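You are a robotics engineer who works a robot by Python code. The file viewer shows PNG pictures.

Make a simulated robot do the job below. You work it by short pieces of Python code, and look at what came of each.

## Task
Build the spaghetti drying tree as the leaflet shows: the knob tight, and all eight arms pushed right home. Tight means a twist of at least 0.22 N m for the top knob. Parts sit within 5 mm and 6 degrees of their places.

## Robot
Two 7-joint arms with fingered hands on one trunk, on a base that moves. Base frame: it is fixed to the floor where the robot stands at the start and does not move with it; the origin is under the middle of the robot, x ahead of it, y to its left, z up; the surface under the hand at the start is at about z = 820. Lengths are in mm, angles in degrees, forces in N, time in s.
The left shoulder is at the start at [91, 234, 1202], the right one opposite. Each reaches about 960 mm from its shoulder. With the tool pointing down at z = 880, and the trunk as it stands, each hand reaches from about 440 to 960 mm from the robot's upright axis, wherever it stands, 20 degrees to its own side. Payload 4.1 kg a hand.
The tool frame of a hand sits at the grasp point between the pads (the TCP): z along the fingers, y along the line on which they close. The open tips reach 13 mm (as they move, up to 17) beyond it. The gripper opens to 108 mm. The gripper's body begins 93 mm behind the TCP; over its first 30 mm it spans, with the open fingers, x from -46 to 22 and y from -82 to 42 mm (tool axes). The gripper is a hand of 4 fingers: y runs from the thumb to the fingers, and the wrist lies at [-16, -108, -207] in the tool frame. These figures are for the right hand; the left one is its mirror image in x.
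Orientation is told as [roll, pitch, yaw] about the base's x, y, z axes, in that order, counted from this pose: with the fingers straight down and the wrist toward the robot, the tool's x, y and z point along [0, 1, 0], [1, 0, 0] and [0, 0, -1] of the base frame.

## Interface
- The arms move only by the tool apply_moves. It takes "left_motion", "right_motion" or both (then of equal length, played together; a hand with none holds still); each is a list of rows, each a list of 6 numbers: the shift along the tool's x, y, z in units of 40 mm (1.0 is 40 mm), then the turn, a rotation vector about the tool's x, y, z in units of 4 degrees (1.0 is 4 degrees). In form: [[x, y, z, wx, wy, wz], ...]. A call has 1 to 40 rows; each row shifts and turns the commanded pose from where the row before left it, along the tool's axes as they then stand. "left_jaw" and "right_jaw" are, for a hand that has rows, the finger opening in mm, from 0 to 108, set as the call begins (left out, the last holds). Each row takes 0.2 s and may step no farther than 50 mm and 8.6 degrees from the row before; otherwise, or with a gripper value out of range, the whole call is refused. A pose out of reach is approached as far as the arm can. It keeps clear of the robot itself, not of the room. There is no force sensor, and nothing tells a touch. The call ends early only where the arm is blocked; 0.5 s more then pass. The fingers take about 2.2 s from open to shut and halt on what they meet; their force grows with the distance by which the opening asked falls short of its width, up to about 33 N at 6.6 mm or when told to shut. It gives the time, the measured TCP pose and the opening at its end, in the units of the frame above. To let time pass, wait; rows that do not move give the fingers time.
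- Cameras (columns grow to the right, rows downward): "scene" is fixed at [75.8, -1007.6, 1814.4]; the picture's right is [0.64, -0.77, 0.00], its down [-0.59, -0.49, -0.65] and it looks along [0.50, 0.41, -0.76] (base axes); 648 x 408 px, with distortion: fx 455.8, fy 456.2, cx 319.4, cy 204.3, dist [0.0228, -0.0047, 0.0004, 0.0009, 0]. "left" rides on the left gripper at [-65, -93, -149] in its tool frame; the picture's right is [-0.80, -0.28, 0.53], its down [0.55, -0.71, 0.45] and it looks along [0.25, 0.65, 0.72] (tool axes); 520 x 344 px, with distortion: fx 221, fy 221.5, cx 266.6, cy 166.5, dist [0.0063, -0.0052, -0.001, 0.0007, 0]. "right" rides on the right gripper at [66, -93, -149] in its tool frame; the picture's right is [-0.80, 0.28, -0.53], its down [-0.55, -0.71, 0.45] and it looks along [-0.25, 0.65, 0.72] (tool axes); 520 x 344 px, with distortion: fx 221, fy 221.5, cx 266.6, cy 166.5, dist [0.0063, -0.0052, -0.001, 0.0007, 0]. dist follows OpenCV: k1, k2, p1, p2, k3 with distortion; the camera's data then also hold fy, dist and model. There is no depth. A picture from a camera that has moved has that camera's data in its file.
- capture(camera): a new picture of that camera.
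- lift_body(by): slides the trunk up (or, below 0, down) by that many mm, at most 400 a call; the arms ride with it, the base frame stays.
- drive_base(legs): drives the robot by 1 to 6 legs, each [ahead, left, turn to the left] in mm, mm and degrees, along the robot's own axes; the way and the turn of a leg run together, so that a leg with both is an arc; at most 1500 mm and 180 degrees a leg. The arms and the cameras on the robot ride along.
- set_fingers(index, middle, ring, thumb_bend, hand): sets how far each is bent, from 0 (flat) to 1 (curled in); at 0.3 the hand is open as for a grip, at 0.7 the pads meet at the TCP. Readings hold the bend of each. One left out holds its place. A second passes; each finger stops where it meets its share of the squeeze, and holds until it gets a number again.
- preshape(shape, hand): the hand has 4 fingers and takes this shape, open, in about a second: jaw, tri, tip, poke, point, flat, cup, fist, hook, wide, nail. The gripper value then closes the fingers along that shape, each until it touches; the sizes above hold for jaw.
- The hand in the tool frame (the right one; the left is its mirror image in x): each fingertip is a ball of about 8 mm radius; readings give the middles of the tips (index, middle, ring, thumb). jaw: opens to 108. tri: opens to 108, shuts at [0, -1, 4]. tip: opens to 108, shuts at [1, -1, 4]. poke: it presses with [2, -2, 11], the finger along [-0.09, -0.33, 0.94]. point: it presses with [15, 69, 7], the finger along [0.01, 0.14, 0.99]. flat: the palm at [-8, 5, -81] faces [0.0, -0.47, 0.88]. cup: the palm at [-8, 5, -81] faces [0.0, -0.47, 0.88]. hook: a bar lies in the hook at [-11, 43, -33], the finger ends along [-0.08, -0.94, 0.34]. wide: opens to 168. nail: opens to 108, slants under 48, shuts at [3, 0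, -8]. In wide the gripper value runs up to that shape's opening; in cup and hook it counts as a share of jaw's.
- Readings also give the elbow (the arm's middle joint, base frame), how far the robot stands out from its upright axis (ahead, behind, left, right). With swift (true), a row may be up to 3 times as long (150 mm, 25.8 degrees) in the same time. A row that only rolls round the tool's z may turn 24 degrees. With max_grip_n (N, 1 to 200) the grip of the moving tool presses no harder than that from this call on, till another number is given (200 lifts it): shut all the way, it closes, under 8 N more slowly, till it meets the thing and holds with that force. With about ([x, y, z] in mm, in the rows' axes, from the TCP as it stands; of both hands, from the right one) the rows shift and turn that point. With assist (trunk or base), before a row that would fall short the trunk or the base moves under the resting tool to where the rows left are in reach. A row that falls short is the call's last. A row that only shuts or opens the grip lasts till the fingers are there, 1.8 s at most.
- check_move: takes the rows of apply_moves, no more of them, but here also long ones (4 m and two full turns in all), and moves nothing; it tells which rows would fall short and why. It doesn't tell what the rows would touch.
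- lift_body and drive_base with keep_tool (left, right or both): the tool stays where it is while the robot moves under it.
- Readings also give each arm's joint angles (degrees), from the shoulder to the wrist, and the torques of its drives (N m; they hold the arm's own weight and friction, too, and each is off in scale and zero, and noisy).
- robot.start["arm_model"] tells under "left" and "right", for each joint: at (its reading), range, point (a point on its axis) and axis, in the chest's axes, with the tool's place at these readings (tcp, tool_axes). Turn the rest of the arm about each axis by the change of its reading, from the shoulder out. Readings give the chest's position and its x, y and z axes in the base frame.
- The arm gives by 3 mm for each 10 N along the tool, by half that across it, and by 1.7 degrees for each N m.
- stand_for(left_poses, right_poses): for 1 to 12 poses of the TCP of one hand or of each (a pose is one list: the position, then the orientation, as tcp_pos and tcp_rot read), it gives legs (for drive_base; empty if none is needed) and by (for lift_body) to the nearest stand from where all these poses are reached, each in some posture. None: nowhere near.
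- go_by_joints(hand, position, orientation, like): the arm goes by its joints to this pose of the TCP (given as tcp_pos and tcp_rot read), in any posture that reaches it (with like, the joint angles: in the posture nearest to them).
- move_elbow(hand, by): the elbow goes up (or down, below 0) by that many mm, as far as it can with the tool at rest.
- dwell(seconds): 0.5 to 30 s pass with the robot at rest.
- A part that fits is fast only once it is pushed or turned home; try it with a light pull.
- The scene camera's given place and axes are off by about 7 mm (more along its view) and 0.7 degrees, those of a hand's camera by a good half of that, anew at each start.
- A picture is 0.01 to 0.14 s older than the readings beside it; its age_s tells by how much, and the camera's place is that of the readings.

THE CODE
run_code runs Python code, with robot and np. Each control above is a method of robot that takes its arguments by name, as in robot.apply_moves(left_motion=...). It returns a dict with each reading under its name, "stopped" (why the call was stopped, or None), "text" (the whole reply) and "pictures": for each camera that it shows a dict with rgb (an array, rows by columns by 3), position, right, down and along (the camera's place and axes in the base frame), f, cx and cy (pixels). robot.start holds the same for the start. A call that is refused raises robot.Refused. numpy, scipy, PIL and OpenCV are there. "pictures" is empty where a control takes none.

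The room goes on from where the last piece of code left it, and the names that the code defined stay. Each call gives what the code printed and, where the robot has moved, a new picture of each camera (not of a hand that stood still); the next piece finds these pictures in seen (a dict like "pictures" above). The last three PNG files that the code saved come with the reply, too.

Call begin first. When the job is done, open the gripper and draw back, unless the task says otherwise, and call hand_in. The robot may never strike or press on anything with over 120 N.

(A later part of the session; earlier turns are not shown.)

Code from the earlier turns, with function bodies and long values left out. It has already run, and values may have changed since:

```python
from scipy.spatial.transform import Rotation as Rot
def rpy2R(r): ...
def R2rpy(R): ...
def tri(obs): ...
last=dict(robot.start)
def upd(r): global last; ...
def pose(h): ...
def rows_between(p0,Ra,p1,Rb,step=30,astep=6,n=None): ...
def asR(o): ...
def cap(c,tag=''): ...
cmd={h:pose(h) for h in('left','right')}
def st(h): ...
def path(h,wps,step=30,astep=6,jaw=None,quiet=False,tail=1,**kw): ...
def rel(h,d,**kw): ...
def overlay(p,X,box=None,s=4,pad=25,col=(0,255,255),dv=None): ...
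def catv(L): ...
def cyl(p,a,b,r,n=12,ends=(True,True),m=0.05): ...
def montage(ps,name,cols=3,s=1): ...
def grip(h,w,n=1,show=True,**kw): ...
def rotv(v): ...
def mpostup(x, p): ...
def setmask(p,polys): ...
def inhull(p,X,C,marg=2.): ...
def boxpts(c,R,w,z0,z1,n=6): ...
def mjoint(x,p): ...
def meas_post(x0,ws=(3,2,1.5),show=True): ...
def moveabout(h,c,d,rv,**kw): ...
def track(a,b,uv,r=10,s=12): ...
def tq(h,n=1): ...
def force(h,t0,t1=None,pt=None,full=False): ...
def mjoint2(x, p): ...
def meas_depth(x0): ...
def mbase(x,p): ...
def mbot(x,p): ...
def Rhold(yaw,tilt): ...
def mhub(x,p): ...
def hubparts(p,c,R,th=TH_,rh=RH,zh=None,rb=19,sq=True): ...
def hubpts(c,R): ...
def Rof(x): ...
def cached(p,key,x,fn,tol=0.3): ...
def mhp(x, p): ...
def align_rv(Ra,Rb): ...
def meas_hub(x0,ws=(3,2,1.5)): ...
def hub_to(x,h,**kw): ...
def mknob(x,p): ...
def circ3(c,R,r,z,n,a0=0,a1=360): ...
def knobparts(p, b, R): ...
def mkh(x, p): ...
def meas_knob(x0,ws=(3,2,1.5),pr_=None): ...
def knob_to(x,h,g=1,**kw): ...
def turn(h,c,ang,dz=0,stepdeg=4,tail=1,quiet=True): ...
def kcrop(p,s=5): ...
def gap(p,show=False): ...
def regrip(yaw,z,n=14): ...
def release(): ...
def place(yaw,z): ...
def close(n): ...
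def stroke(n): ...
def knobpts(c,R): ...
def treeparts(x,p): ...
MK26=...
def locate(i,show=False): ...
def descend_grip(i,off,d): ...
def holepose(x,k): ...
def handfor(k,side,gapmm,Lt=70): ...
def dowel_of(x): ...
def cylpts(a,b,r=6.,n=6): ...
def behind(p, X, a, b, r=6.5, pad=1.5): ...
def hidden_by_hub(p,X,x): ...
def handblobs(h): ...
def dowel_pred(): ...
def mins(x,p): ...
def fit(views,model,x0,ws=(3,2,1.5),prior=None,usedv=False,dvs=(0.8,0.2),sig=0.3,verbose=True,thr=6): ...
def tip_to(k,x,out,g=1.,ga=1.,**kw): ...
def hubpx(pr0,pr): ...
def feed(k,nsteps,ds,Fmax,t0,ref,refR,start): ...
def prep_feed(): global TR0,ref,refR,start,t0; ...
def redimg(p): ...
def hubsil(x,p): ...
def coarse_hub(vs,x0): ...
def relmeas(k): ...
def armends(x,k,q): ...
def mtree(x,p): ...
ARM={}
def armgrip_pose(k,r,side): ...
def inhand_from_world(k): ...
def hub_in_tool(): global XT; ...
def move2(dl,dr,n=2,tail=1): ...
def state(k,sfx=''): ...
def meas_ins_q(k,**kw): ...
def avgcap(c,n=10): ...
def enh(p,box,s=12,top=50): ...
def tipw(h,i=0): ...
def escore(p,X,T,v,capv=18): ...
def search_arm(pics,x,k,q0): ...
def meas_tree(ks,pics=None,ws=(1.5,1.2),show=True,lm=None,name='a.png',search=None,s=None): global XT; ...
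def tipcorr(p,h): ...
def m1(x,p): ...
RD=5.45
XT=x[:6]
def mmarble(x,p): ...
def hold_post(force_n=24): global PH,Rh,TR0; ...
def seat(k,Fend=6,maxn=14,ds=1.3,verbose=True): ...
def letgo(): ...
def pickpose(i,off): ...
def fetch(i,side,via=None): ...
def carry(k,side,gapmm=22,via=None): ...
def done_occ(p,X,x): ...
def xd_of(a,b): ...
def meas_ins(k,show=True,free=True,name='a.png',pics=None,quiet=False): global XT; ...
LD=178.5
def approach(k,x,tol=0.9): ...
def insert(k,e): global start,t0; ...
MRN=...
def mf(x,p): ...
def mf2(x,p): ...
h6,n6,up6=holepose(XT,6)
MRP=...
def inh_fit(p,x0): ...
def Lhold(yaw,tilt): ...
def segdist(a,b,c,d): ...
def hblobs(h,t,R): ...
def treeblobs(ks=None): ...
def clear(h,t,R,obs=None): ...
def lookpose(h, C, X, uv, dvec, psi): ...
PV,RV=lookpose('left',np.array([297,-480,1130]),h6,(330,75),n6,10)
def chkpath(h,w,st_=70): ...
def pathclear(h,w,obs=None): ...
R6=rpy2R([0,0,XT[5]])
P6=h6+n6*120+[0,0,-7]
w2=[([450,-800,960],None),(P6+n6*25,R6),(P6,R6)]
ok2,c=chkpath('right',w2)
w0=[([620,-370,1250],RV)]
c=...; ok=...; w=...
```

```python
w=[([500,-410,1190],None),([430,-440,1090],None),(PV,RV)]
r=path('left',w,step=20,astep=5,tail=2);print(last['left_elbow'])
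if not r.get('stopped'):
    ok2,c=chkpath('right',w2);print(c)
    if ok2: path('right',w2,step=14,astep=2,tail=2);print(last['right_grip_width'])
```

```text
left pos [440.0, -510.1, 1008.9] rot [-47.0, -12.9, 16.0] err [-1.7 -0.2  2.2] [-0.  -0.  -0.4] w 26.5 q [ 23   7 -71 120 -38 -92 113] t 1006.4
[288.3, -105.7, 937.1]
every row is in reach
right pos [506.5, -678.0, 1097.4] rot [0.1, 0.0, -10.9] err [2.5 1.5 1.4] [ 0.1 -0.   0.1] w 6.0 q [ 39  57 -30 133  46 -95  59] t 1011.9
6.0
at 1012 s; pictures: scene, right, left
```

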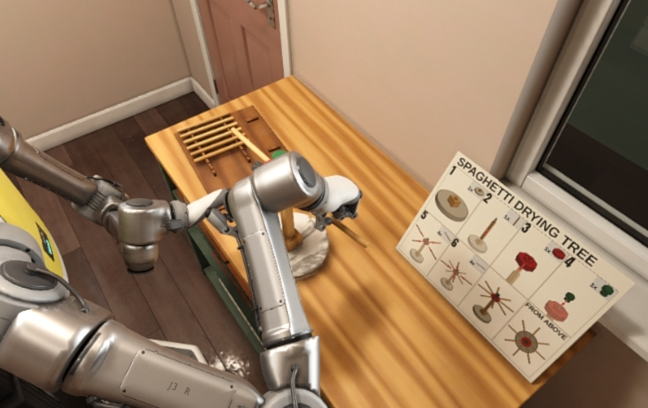

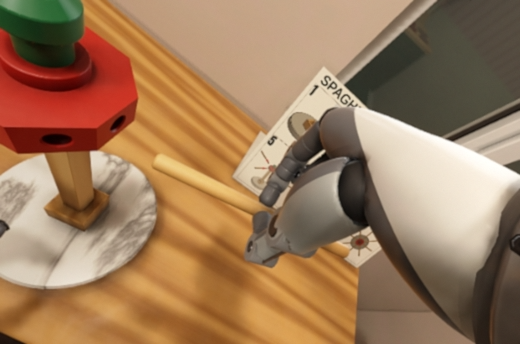

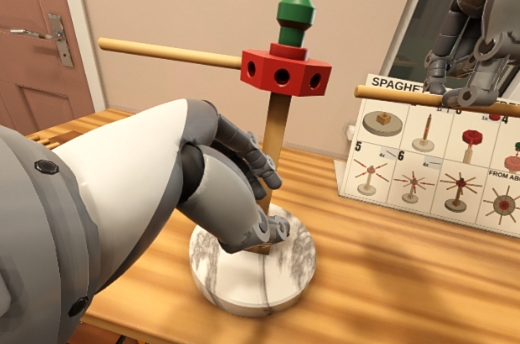

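```python
INR={'tip':np.array([90,-8,-7.]),'d':np.array([-1,0.1,0])}
def meas_R(k=6,xd=None,show=True,pics=None,ws=(3,2,1.3),prior=(2,2,2,2,2),hub=True):
    global XT,DVL
    pl,pr=pics or (cap('left'),cap('right'))
    setmask(pl,[MK26]);setmask(pr,[MRP]);pr['dvs']=(.01,.003);pl['dvs']=(2,.3)
    t,R=pr['tcp']
    pl['blobs']=[(t+R@np.array(a),t+R@np.array(b),r) for a,b,r in[([2,-12,-8],[-2,-35,-25],14),([-2,-35,-25],[-5,-55,-95],18)]]
    if xd is None: a=t+R@INR['tip'];xd=xd_of(a,a+R@INR['d'])
    a0,d0=dowel_of(xd)
    def mh(x,p):
        X,T,v=treeparts(x,p);return X,T,v&cached(p,'_omh',x,lambda:done_occ(p,X,x)&~behind(p,X,a0,a0+d0*180,pad=3.5))
    if hub: XT=coarse_hub([pl,pr],XT)
    x,sd=fit([pl,pr],mh,XT,ws=(4,2.5,1.5) if hub else (2.5,1.5),prior=[2.5,2.5,2,.8,.8,1.5],usedv=True,verbose=False,thr=5);XT=x[:6].copy();pl['dv']=x[6:12];pr['dv']=x[12:18];q1=fit.q
    def md(xx,p):
        a,d=dowel_of(xx);X,T,v=catv(cyl(p,a,a+d*LD,RD-.2,36,m=0.015));return X,T,v&cached(p,'_od',xx,lambda:done_occ(p,X,XT)&~hidden_by_hub(p,X,XT),tol=1.5)
    x,sd=fit([pl,pr],md,xd,ws=ws,prior=list(prior),verbose=False,thr=4);x=np.r_[XT,x[:5]]
    h,n,up=holepose(x,k);s=np.cross(up,n);a,d=dowel_of(x[6:]);B=np.array([n,s,up])
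    INR['tip'],INR['d']=R.T@(a-t),R.T@d;e=B@(a-h);ang=np.degrees((B@d)[1:]);pin=INR['tip']+INR['d']*(2-INR['tip'][0])/INR['d'][0]
    print('hub',x[:6].round(1),'| tip (out,side,up)',e.round(1),'ang',ang.round(1),'| in hand',INR['tip'].round(1),INR['d'].round(3),'pinch',pin.round(1),'w',last['right_grip_width'],q1,fit.q)
    if show:
        ims=[]
        for p,b in((pl,(230,20,520,150)),(pr,(0,60,330,260))):
            X1,_,v1=mh(XT,p);X2,_,v2=md(x[6:],p);ims.append(overlay(p,np.vstack([X1[v1],X2[v2]]),box=b,s=4))
        montage(ims,'a.png',1)
    return x,e,ang
pl,pr=cap('left'),cap('right');print(last['right_fingertips'],last['right_grip_width'])
a,e_=tri([(pl,(357,91)),(pr,(158,161))]);b=pose('right')[0]+pose('right')[1]@np.array([2,0,-7]);print(a,e_,b)
x,e,ang=meas_R(xd=xd_of(a,b),pics=(pl,pr),ws=(4,2.5,1.5))
```

```text
[[2.5, 10.5, -8.1], [-8.4, -3.2, -62.4], [-27.0, -5.0, -69.3], [1.7, -12.1, -9.2]] 6.0
[ 515.94 -591.32 1095.5 ] [0.19, 0.19] [ 506.88 -676.05 1104.4 ]
hub [ 535.9 -518.7 1113.4   -0.4    0.4  -11.9] | tip (out,side,up) [31.4 -2.9 -8.1] ang [4.5 5.1] | in hand [88.2 -5.6  3.8] [-0.99  0.06 -0.1 ] pinch [ 2.  -0.3 -4.8] w 6.0 [(101, 0.13), (45, 0.18)] [(27, 0.27), (36, 0.17)]
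at 1012 s; pictures: a.png
```

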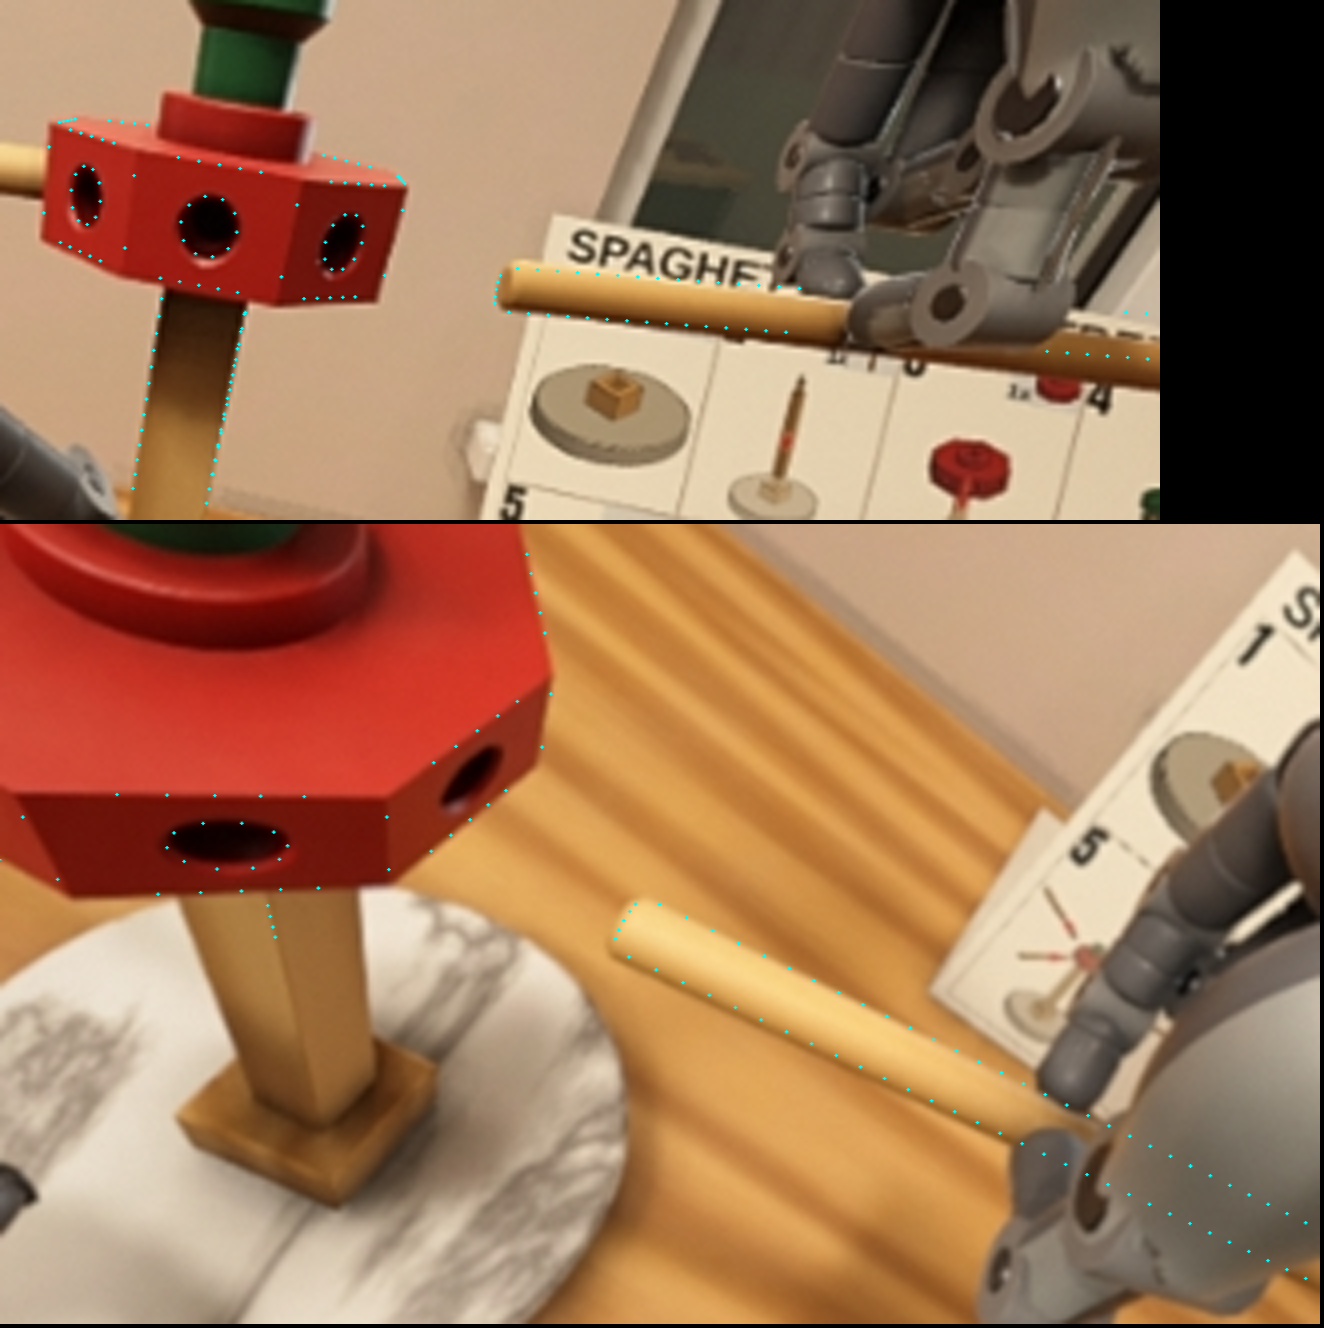

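```python
b=pose('right')[0]+pose('right')[1]@np.array([2,-1,-1])
x,e,ang=meas_R(xd=xd_of(a,b),pics=(pl,pr),ws=(3,2,1.5),hub=False)
```

```text
hub [ 535.7 -518.8 1113.6   -0.5    0.4  -11.9] | tip (out,side,up) [31.8 -2.3 -7.5] ang [4.  2.4] | in hand [87.8 -5.2  3. ] [-1.    0.05 -0.05] pinch [ 2.  -0.7 -1.5] w 6.0 [(101, 0.13), (45, 0.17)] [(43, 0.16), (29, 0.58)]
at 1012 s; pictures: a.png
```

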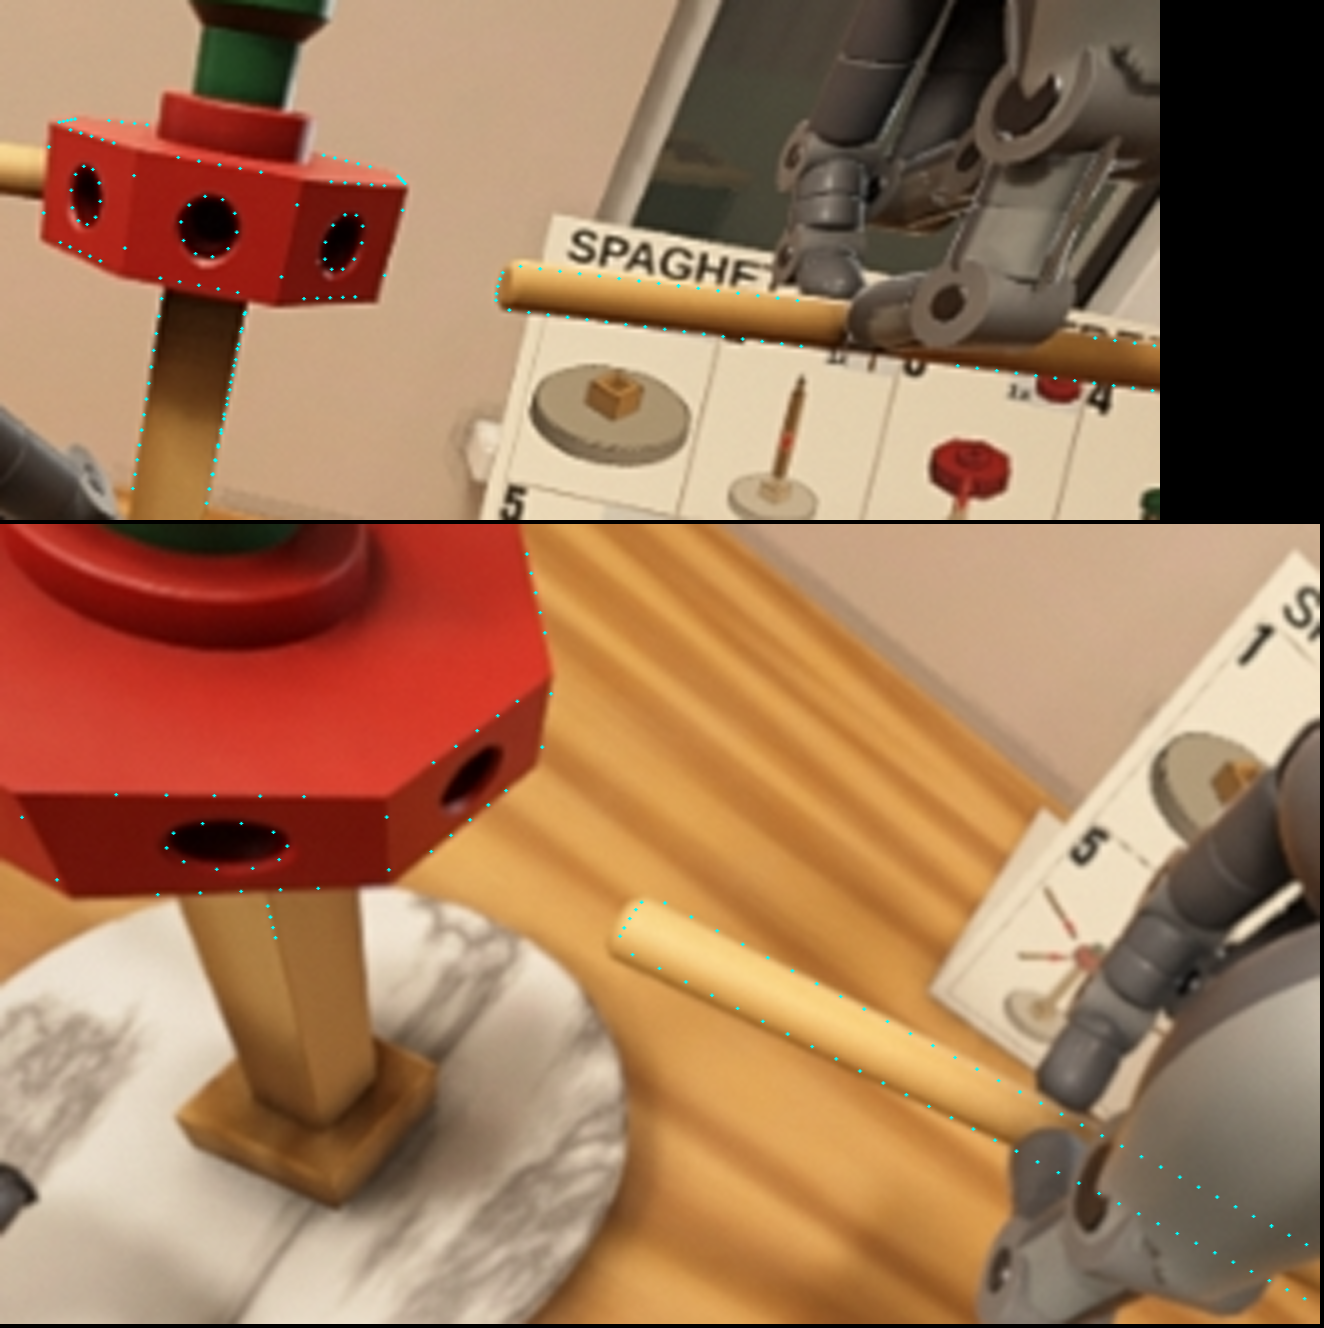

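```python
b=pose('right')[0]+pose('right')[1]@np.array([2,1,-1.5])
x,e,ang=meas_R(xd=xd_of(a,b),pics=(pl,pr),ws=(2,1.5,1.3),hub=False,show=False)
def tip_toR(k,x,out,g=1.,ga=1.,**kw):
    h,n,up=holepose(x,k);a,d=dowel_of(x[6:]);dv_=h+n*out-a;dv_=n*(dv_@n)+g*(dv_-n*(dv_@n))
    moveabout('right',a,dv_,ga*np.degrees(np.cross(d,n)),quiet=True,**kw)
if fit.q[1][1]<0.3 and fit.q[0][1]<0.3:
    tip_toR(6,x,8,step=5,astep=1.2,tail=2)
    x,e,ang=meas_R(hub=False)
```

```text
hub [ 535.7 -518.8 1113.6   -0.5    0.4  -11.9] | tip (out,side,up) [31.8 -3.3 -7.3] ang [6.4 1.9] | in hand [87.8 -6.2  2.7] [-0.99  0.09 -0.04] pinch [ 2.  2. -1.] w 6.0 [(101, 0.13), (45, 0.17)] [(41, 0.15), (39, 0.2)]
hub [ 535.9 -518.7 1114.8   -0.1    0.4  -11.8] | tip (out,side,up) [ 7.5 -1.8 -1.5] ang [0.2 0.5] | in hand [88.7 -6.9  1.7] [-0.99  0.1  -0.04] pinch [ 2.   1.8 -1.6] w 6.0 [(101, 0.12), (44, 0.17)] [(46, 0.13), (41, 0.15)]
at 1014 s; pictures: scene, right, a.png
```

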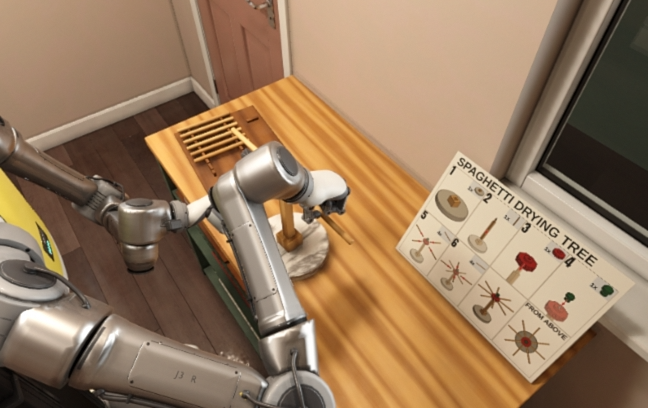

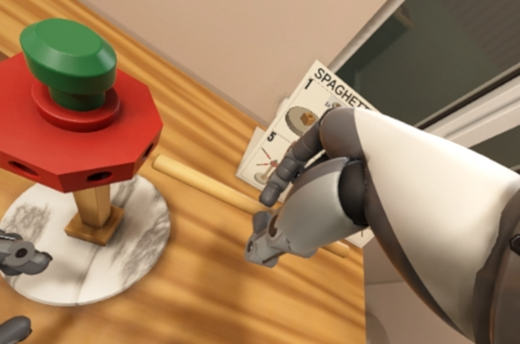

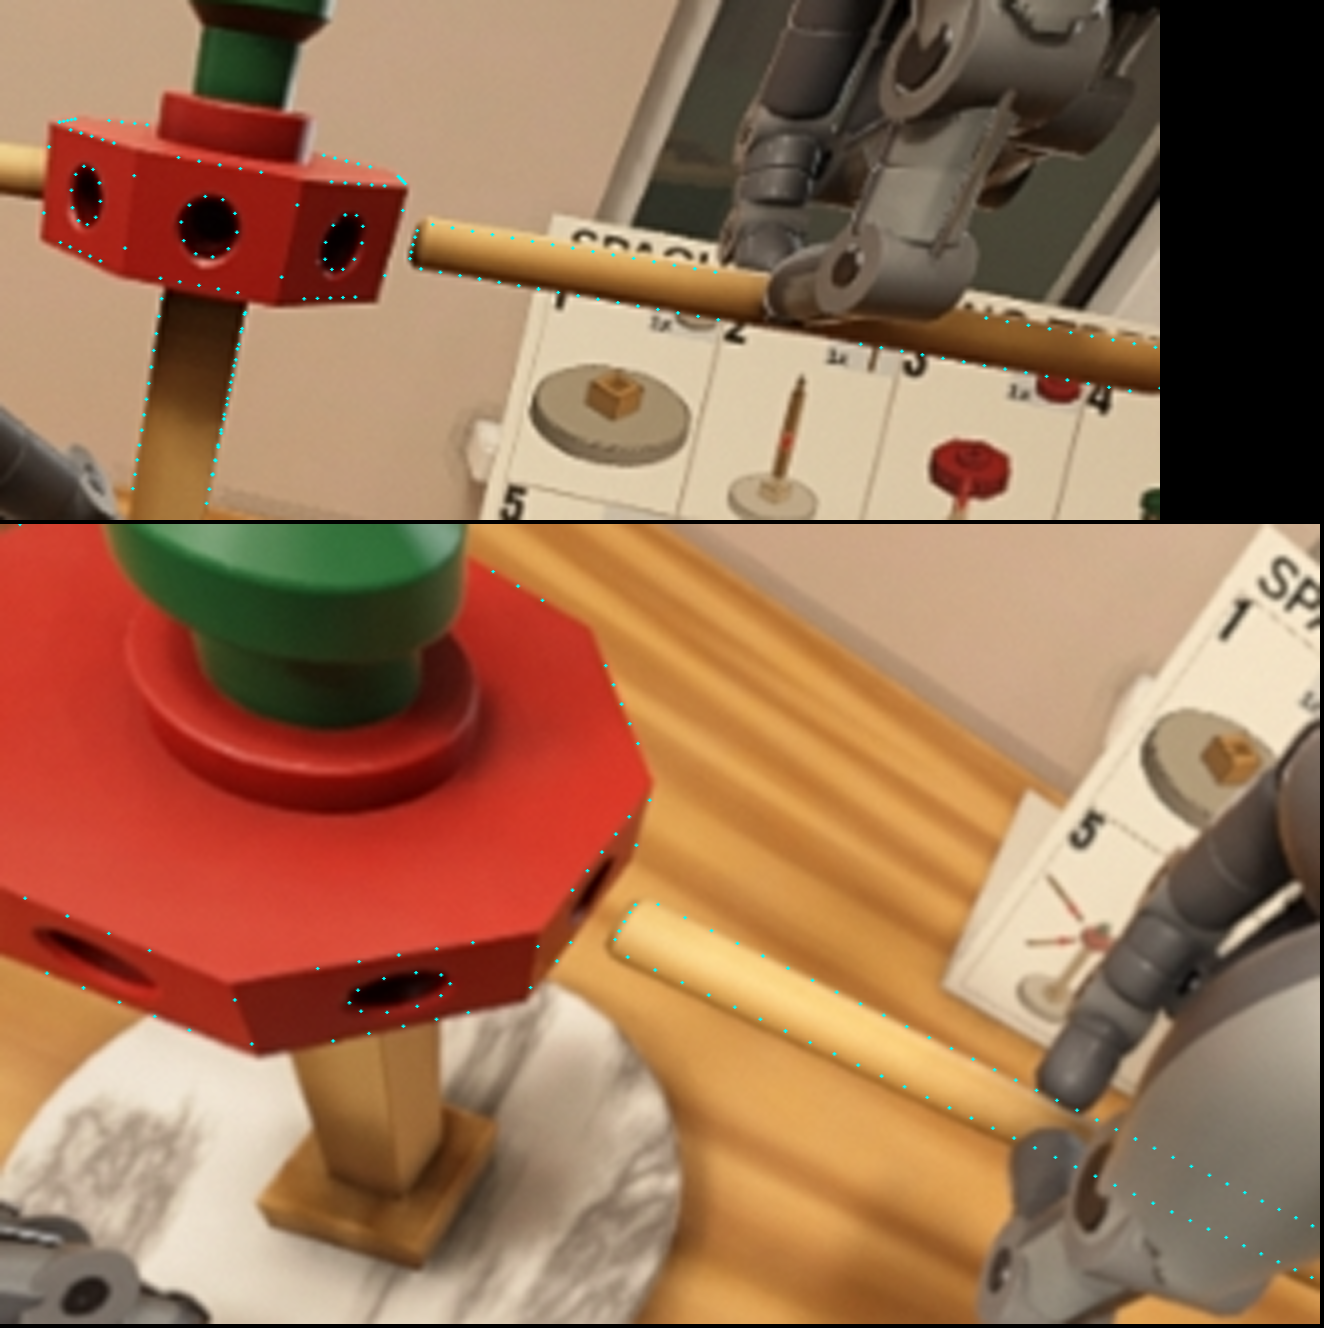

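```python
tip_toR(6,x,4,g=0.8,ga=0,step=2.5,tail=1);x,e,ang=meas_R(hub=False,ws=(2,1.3),prior=(1,1,1,1,1))
for i in range(3):
    if np.hypot(e[1],e[2])<0.7: break
    tip_toR(6,x,min(3,e[0]),g=0.6,ga=0,step=2,tail=1);x,e,ang=meas_R(hub=False,ws=(2,1.3),prior=(1,1,1,1,1))
```

```text
hub [ 536.1 -518.5 1114.2    0.     0.4  -12. ] | tip (out,side,up) [ 4.5 -1.3  2.3] ang [ 0.1 -0. ] | in hand [88.9 -6.9  1.6] [-0.99  0.09 -0.03] pinch [ 2.   1.3 -1.4] w 6.0 [(101, 0.14), (44, 0.13)] [(21, 0.1), (42, 0.12)]
hub [ 535.7 -519.3 1114.7    0.1    0.5  -11.9] | tip (out,side,up) [ 2.7  1.  -1.1] ang [-0.1  0.2] | in hand [87.6 -6.1  3.2] [-0.99  0.09 -0.04] pinch [ 2.   1.8 -0.1] w 6.0 [(102, 0.12), (43, 0.13)] [(37, 0.1), (39, 0.11)]
hub [ 535.5 -519.1 1114.6   -0.     0.4  -11.9] | tip (out,side,up) [ 4.6  0.6 -0.2] ang [0.  0.3] | in hand [87.1 -6.5  1.8] [-0.99  0.09 -0.04] pinch [ 2.   1.6 -1.6] w 6.0 [(101, 0.13), (46, 0.12)] [(33, 0.11), (35, 0.11)]
at 1017 s; pictures: scene, right, a.png
```

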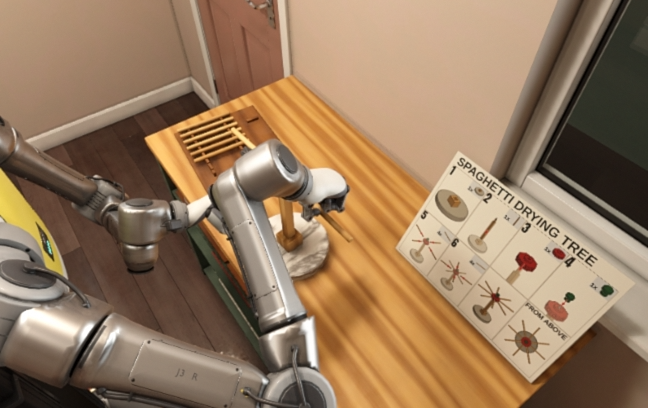

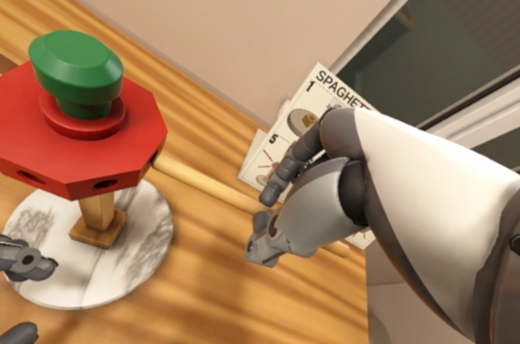

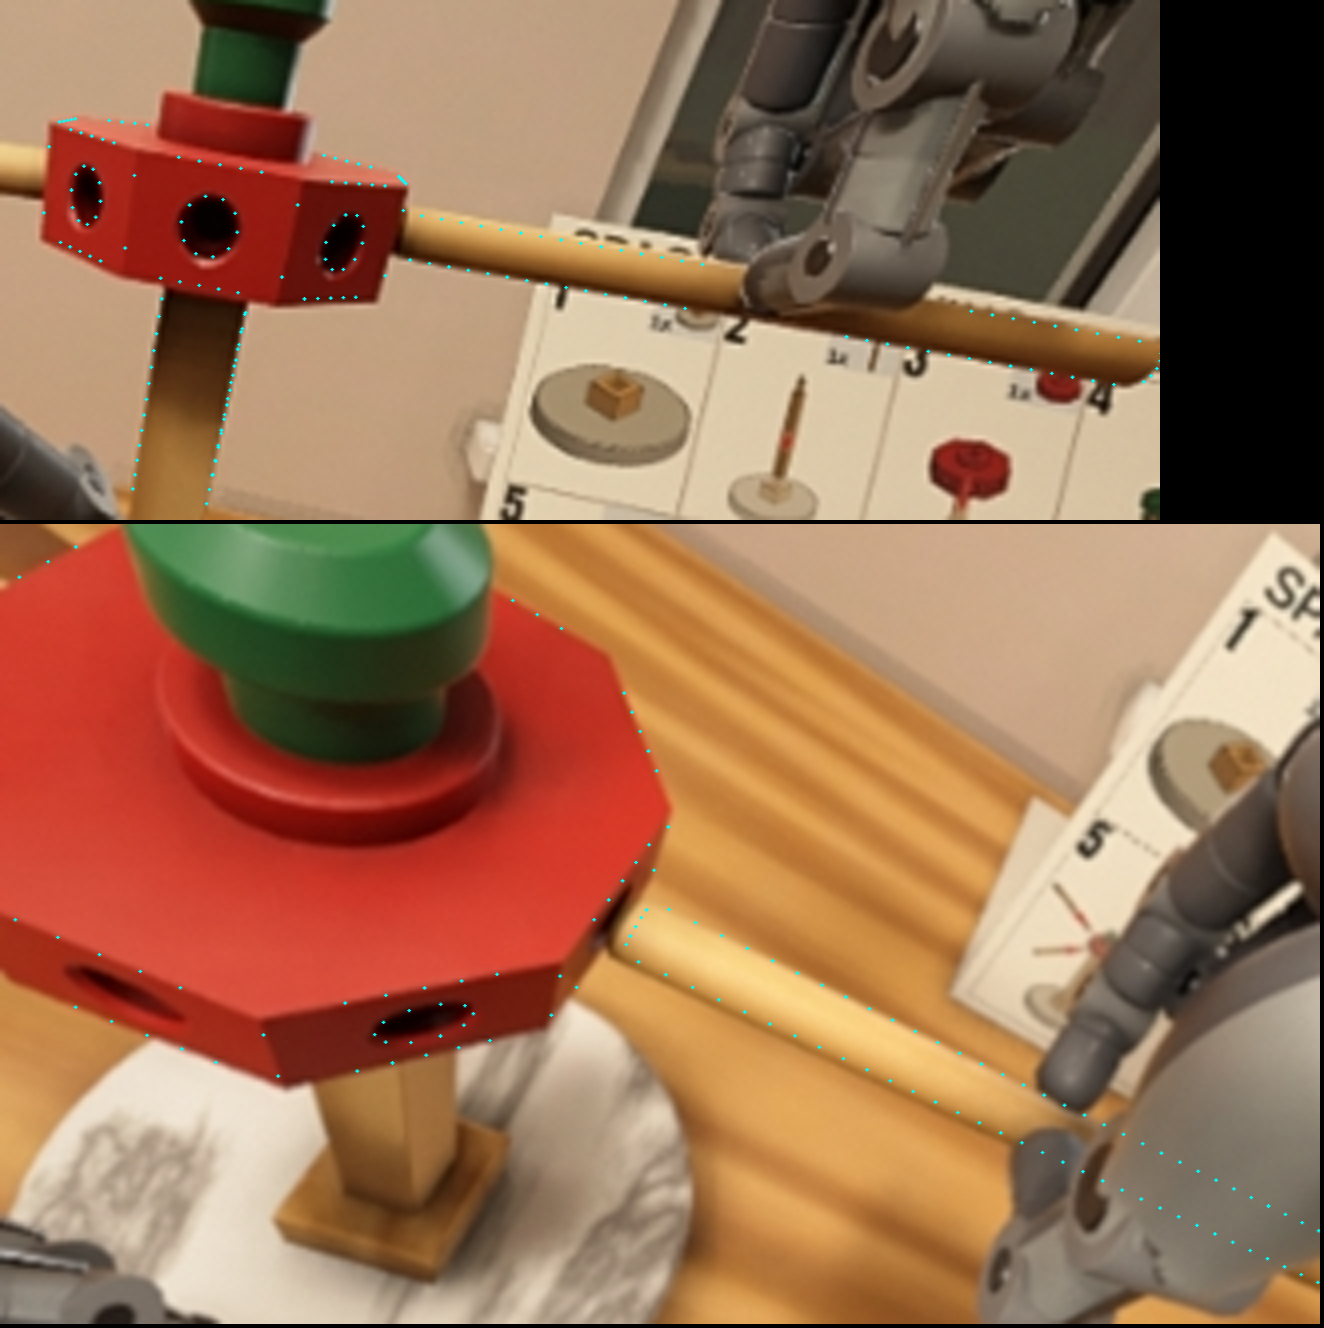

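```python
h,n,up=holepose(XT,6);B=np.array([n,np.cross(up,n),up]);t0=tq('right',4);start=pose('right')[0];gap0=2.6
for i in range(6):
    rel('right',-n*2,step=1,tail=1,quiet=True);F=B@force('right',t0,tq('right',2));dd=B@(pose('right')[0]-start);print(round(-dd[0]-gap0,1),dd[1:].round(1),F.round(1),last['right_grip_width'])
    if F[0]<-2.8 or last['right_grip_width']<5: break
pl,pr=cap('left'),cap('right');montage([pl['rgb'][20:150,230:520],pr['rgb'][60:260,40:370]],'a.png',1,4)
```

```text
-0.4 [-0.8 -0.7] [ 0.4 -0.2 -0.1] 6.0
2.0 [-0.   0.1] [ 0.3 -0.1  0.1] 6.0
4.3 [-1.7  1.2] [ 0.2 -0.1  0. ] 6.0
7.9 [0.2 1.1] [ 0.1 -0.1 -0.1] 6.0
9.6 [-0.   0.9] [ 0.1 -0.2  0.1] 6.0
10.8 [-1.3  0.6] [-0.  -0.2 -0.3] 6.0
at 1025 s; pictures: scene, right, a.png
```

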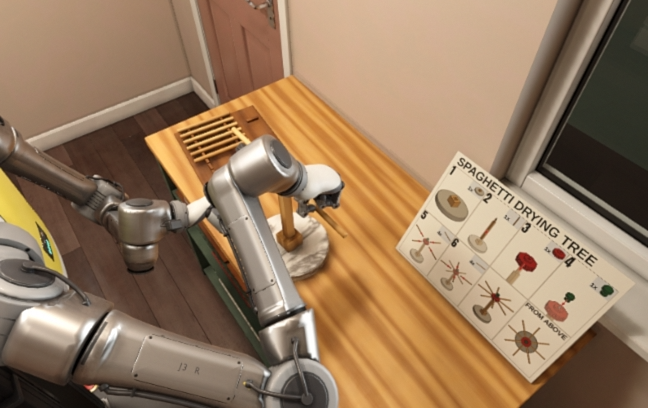

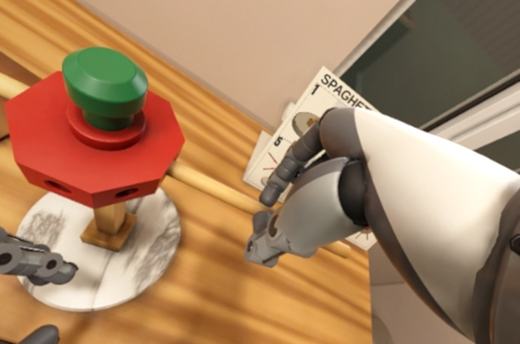

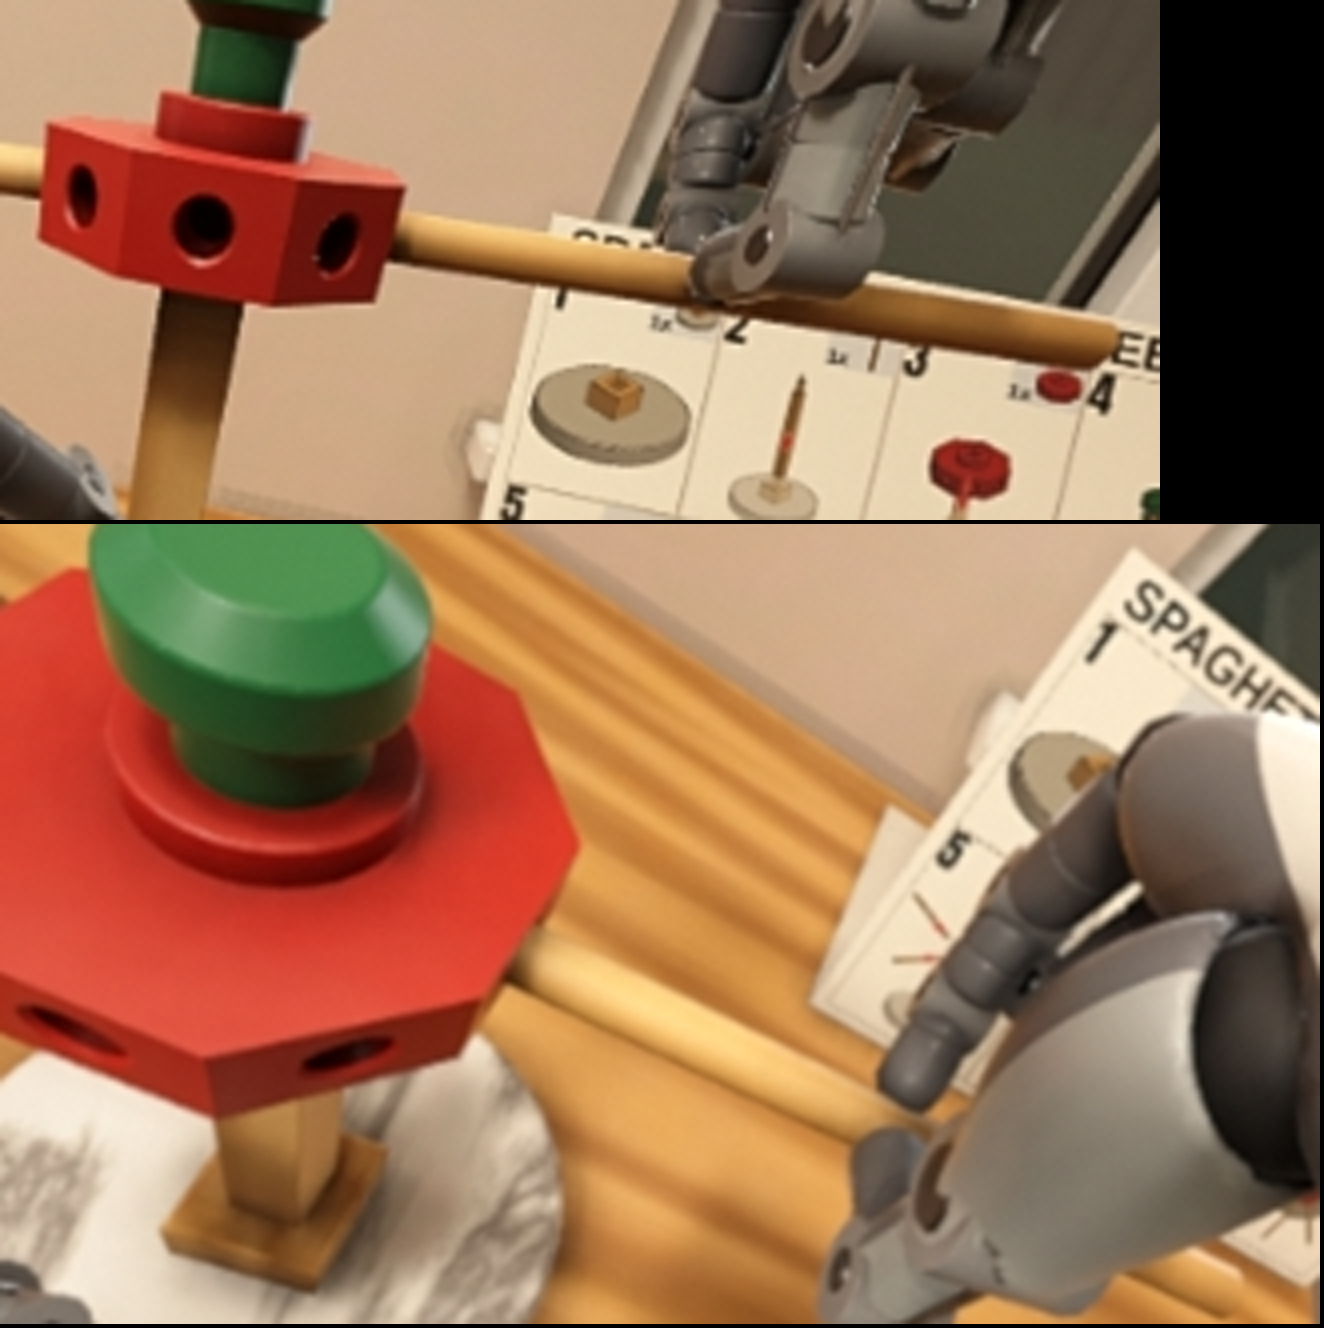

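```python
rel('right',-n*2+[0,0,-1.2],step=1.2,tail=1,quiet=True)
for i in range(11):
    rel('right',-n*(2 if i<4 else 1.3),step=1,tail=1,quiet=True);F=B@force('right',t0,tq('right',2));dd=B@(pose('right')[0]-start);print(round(-dd[0]-gap0,1),dd[1:].round(1),F.round(1),last['right_grip_width'])
    if F[0]<-2.8 or last['right_grip_width']<4: break
pl,pr=cap('left'),cap('right');montage([pl['rgb'][20:150,230:520],pr['rgb'][60:260,40:370]],'a.png',1,4)
```

```text
15.4 [-0.6 -0.5] [ 0.1 -0.1 -0.1] 6.0
16.4 [-1.  -0.6] [ 0.  -0.6  0.3] 6.0
19.3 [-0.   0.9] [ 0.3 -0.4  0. ] 6.0
21.3 [-0.4 -0.3] [ 0.  -0.3 -0.1] 6.1
21.9 [-0.5 -0.1] [-0.1 -0.7  0.4] 6.1
23.0 [-0.9  1.3] [ 0.  -0.4  0. ] 6.1
25.3 [-2.   0.3] [-0.  -0.4 -0.2] 6.1
25.9 [-1.7  0.5] [ 0.1  0.3 -0.3] 6.1
26.5 [-1.5  1.1] [ 0.1  0.  -0.2] 6.1
29.0 [-1.4  1.2] [-0.   0.1 -0.1] 5.7
29.3 [-1.7  1.3] [-0.1 -0.1 -0.1] 6.1
at 1039 s; pictures: scene, right, a.png
```

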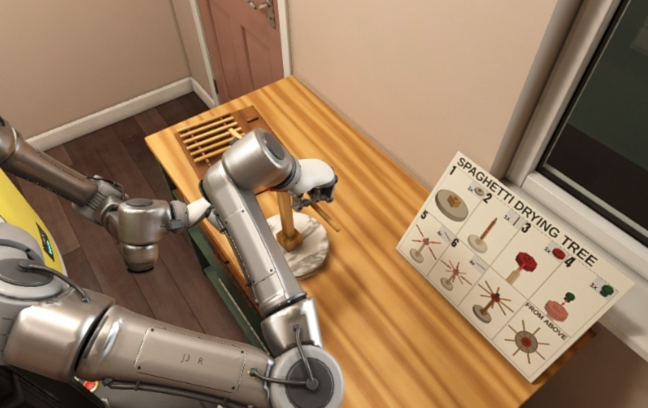

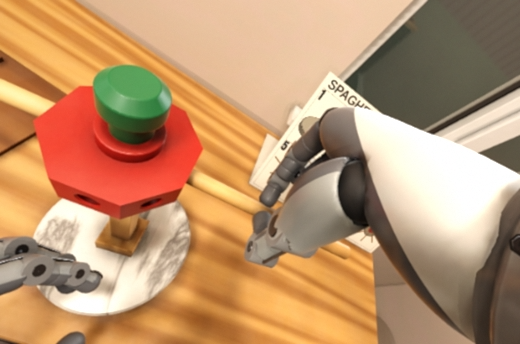

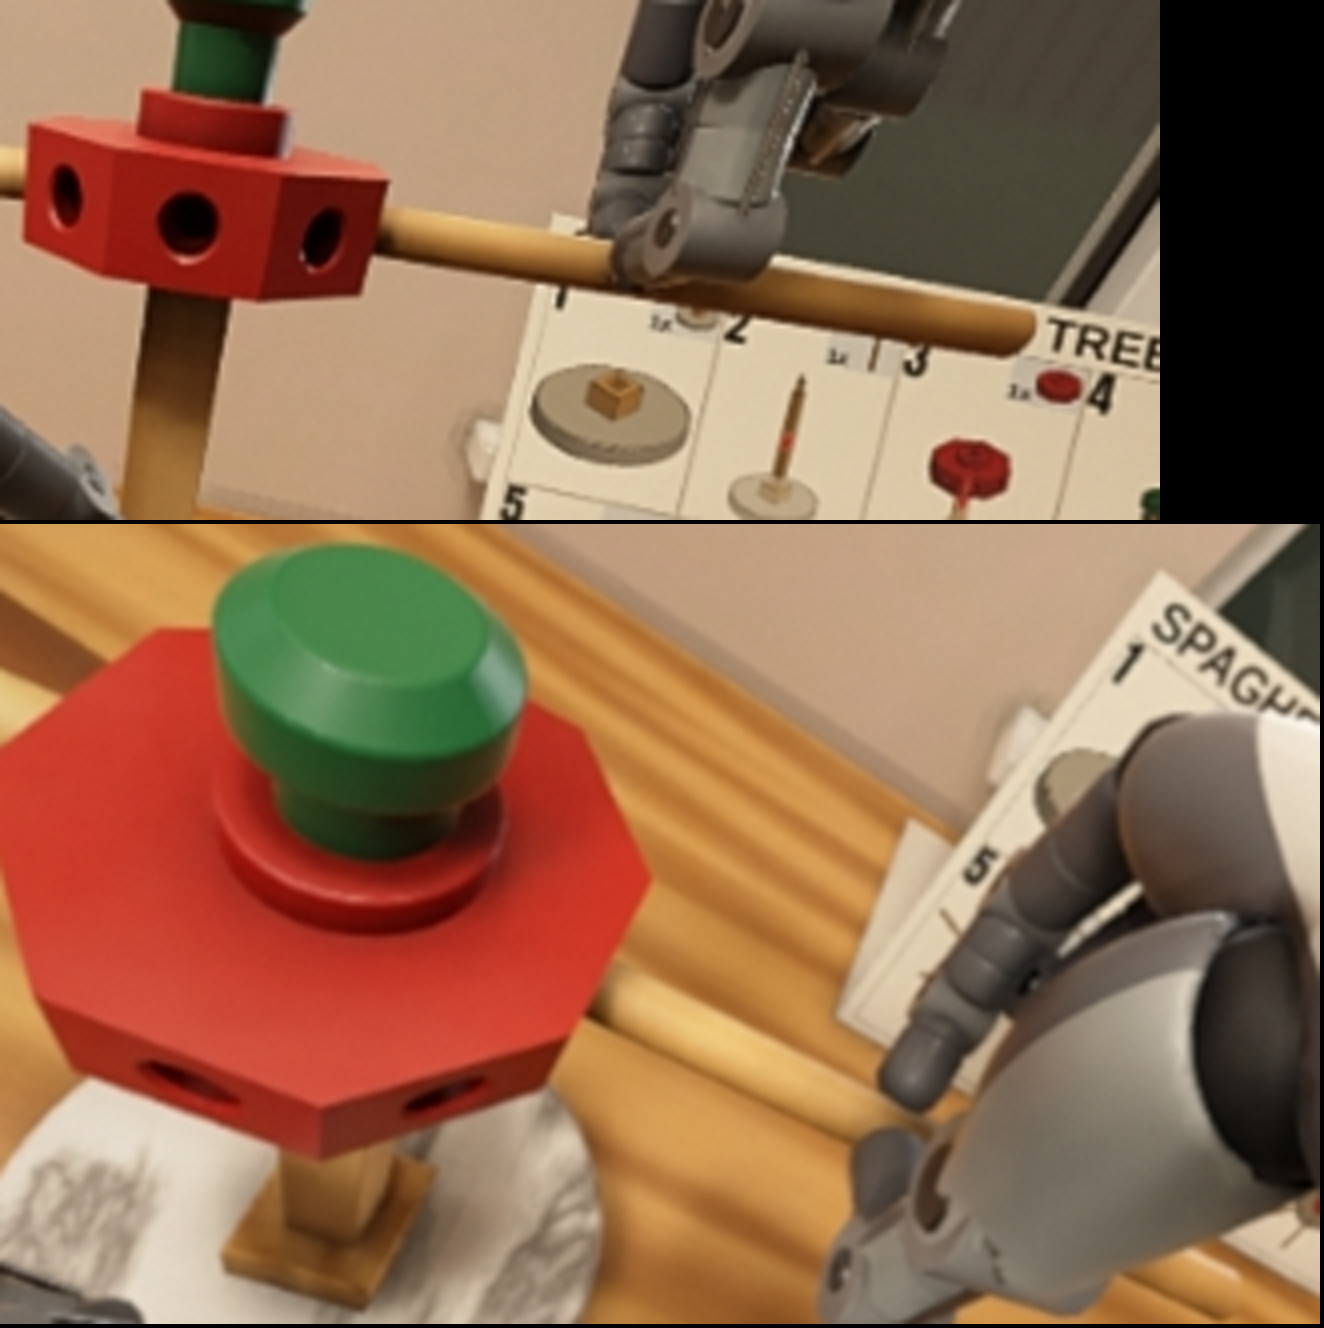

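```python
for i in range(5):
    rel('right',-n*1.2,step=1.2,tail=1,quiet=True);F=B@force('right',t0,tq('right',2));dd=B@(pose('right')[0]-start);print(round(-dd[0]-gap0,1),dd[1:].round(1),F.round(1),last['right_grip_width'])
    if F[0]<-2.3 or last['right_grip_width']<4: break
pa=cap('left')
grip('right',30,1,max_grip_n=12);grip('right',30,1)
rel('right',[0,0,45],step=10,tail=2)
DONE=[2,6];ARM[6]=np.array([24,0,-1.3])
pl,pr=cap('left'),cap('right');setmask(pr,[MRN]);setmask(pl,[MK26]);pl['blobs']=handblobs('right')
x=meas_tree([2,6],pics=[pl,pr])
```

```text
30.9 [-1.7  0.2] [-2.  -0.3  0. ] 6.1
32.2 [-0.7  1.2] [-2.4 -0.6  0.1] 6.2
right w 29.3 tips [[2.5, 21.4, -6.8], [-9.0, -3.1, -50.7], [-27.5, -7.8, -59.0], [0.1, -23.1, -9.1]] bend [0.67, 0.93, 0.95, 0.29]
right w 29.4 tips [[2.5, 21.4, -6.8], [-9.0, -3.1, -50.7], [-27.5, -7.8, -59.0], [0.1, -23.1, -9.1]] bend [0.67, 0.93, 0.95, 0.3]
right pos [511.7, -616.0, 1148.1] rot [1.8, 0.0, -17.3] err [-0.2  1.4  3.7] [-0.   0.   0.1] w 29.4 q [  55   57  -41  136   52 -103   79] t 1044.1
hub [ 536.9 -519.9 1113.5    0.     0.9  -11.6] [(153, 0.16), (81, 0.18)]
  arm 2 depth, side deg, up deg [16.5  2.2 -1.7] sd [0.5 0.3 0.1]
  arm 6 depth, side deg, up deg [21.7 -0.6 -2.6] sd [0.3 0.2 0.1]
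at 1044 s; pictures: scene, right, a.png
```

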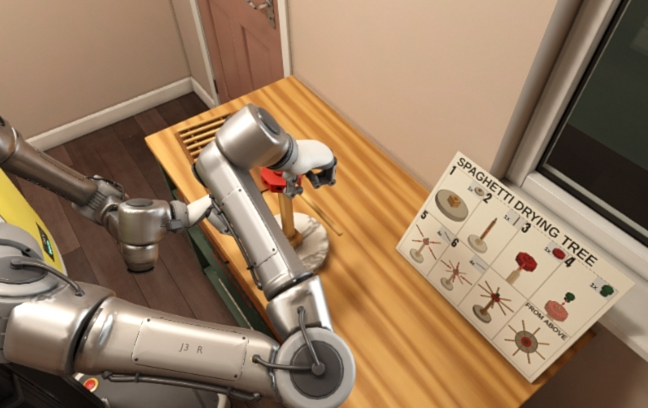

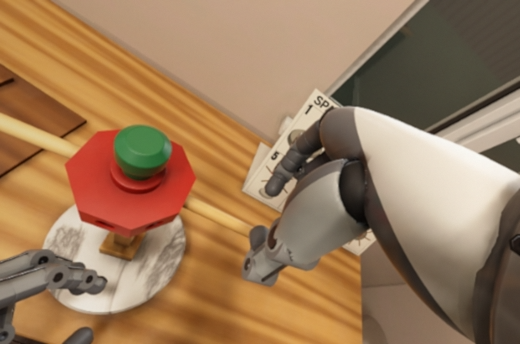

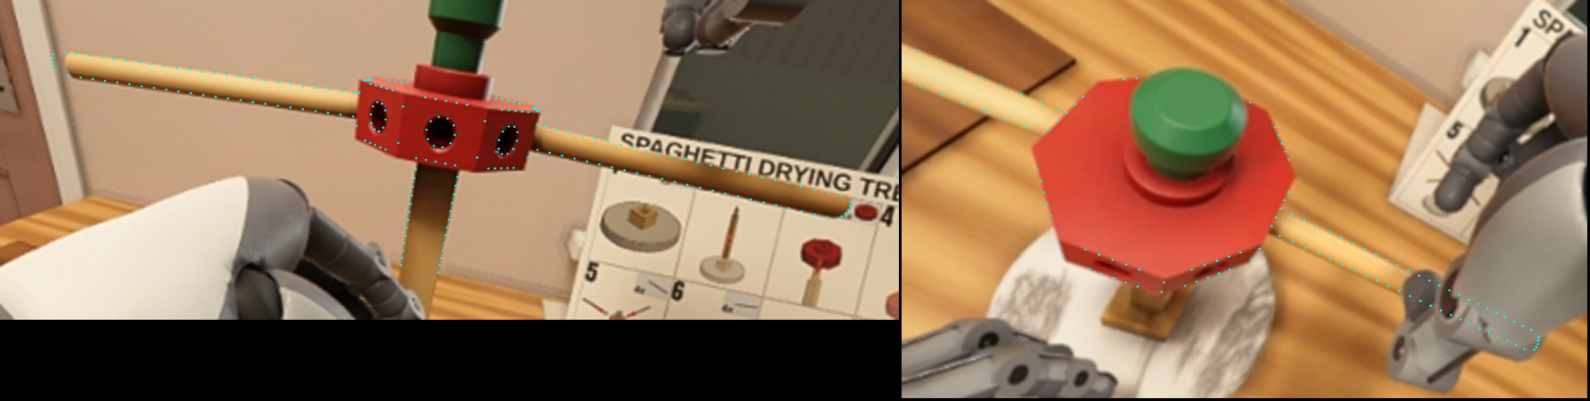

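```python
ARM[2]=np.array([23.5,0,-1.5]);ARM[6]=np.array([23.5,0,-2.])
rel('right',[0,0,30],tail=0,quiet=True)
upd(robot.preshape(shape='tri',hand='right'));grip('right',24,2,max_grip_n=20)
def rview(yaw,back=95,tilt=12,dz=0):
    R=Rhold(yaw,tilt);return XT[:3]+np.array([0,0,-89.5+dz])-R[:,2]*back,R
PR,RR_=rview(-10.5,80)
w=[([480,-790,1170],None),([480,-790,1100],RR_),(PR-RR_[:,2]*170,None),(PR,None)]
ok,c=chkpath('right',w);print(c,pathclear('right',w),PR)
print('clear from left hand',clear('right',PR,RR_,hblobs('left',*pose('left'))))
if ok: path('right',w,step=25,astep=6,tail=2);print(last['right_elbow'])
```

```text
right w 23.2 tips [[9.1, 17.8, 3.9], [-10.1, 17.8, 4.6], [-27.5, -7.8, -59.0], [-0.9, -17.9, 3.6]] bend [0.62, 0.63, 0.95, 0.62]
every row is in reach [52, 56, 55, 42] [ 522.6  -596.86 1007.35]
clear from left hand 59.672941737519324
right pos [522.5, -596.4, 1010.2] rot [102.0, 0.0, -10.4] err [-0.1  0.5  2.8] [-0.  -0.   0.1] w 24.7 q [  6  31  -5 102 121 -42  18] t 1056.5
[37.1, -741.3, 964.6]
at 1057 s; pictures: scene, right
```

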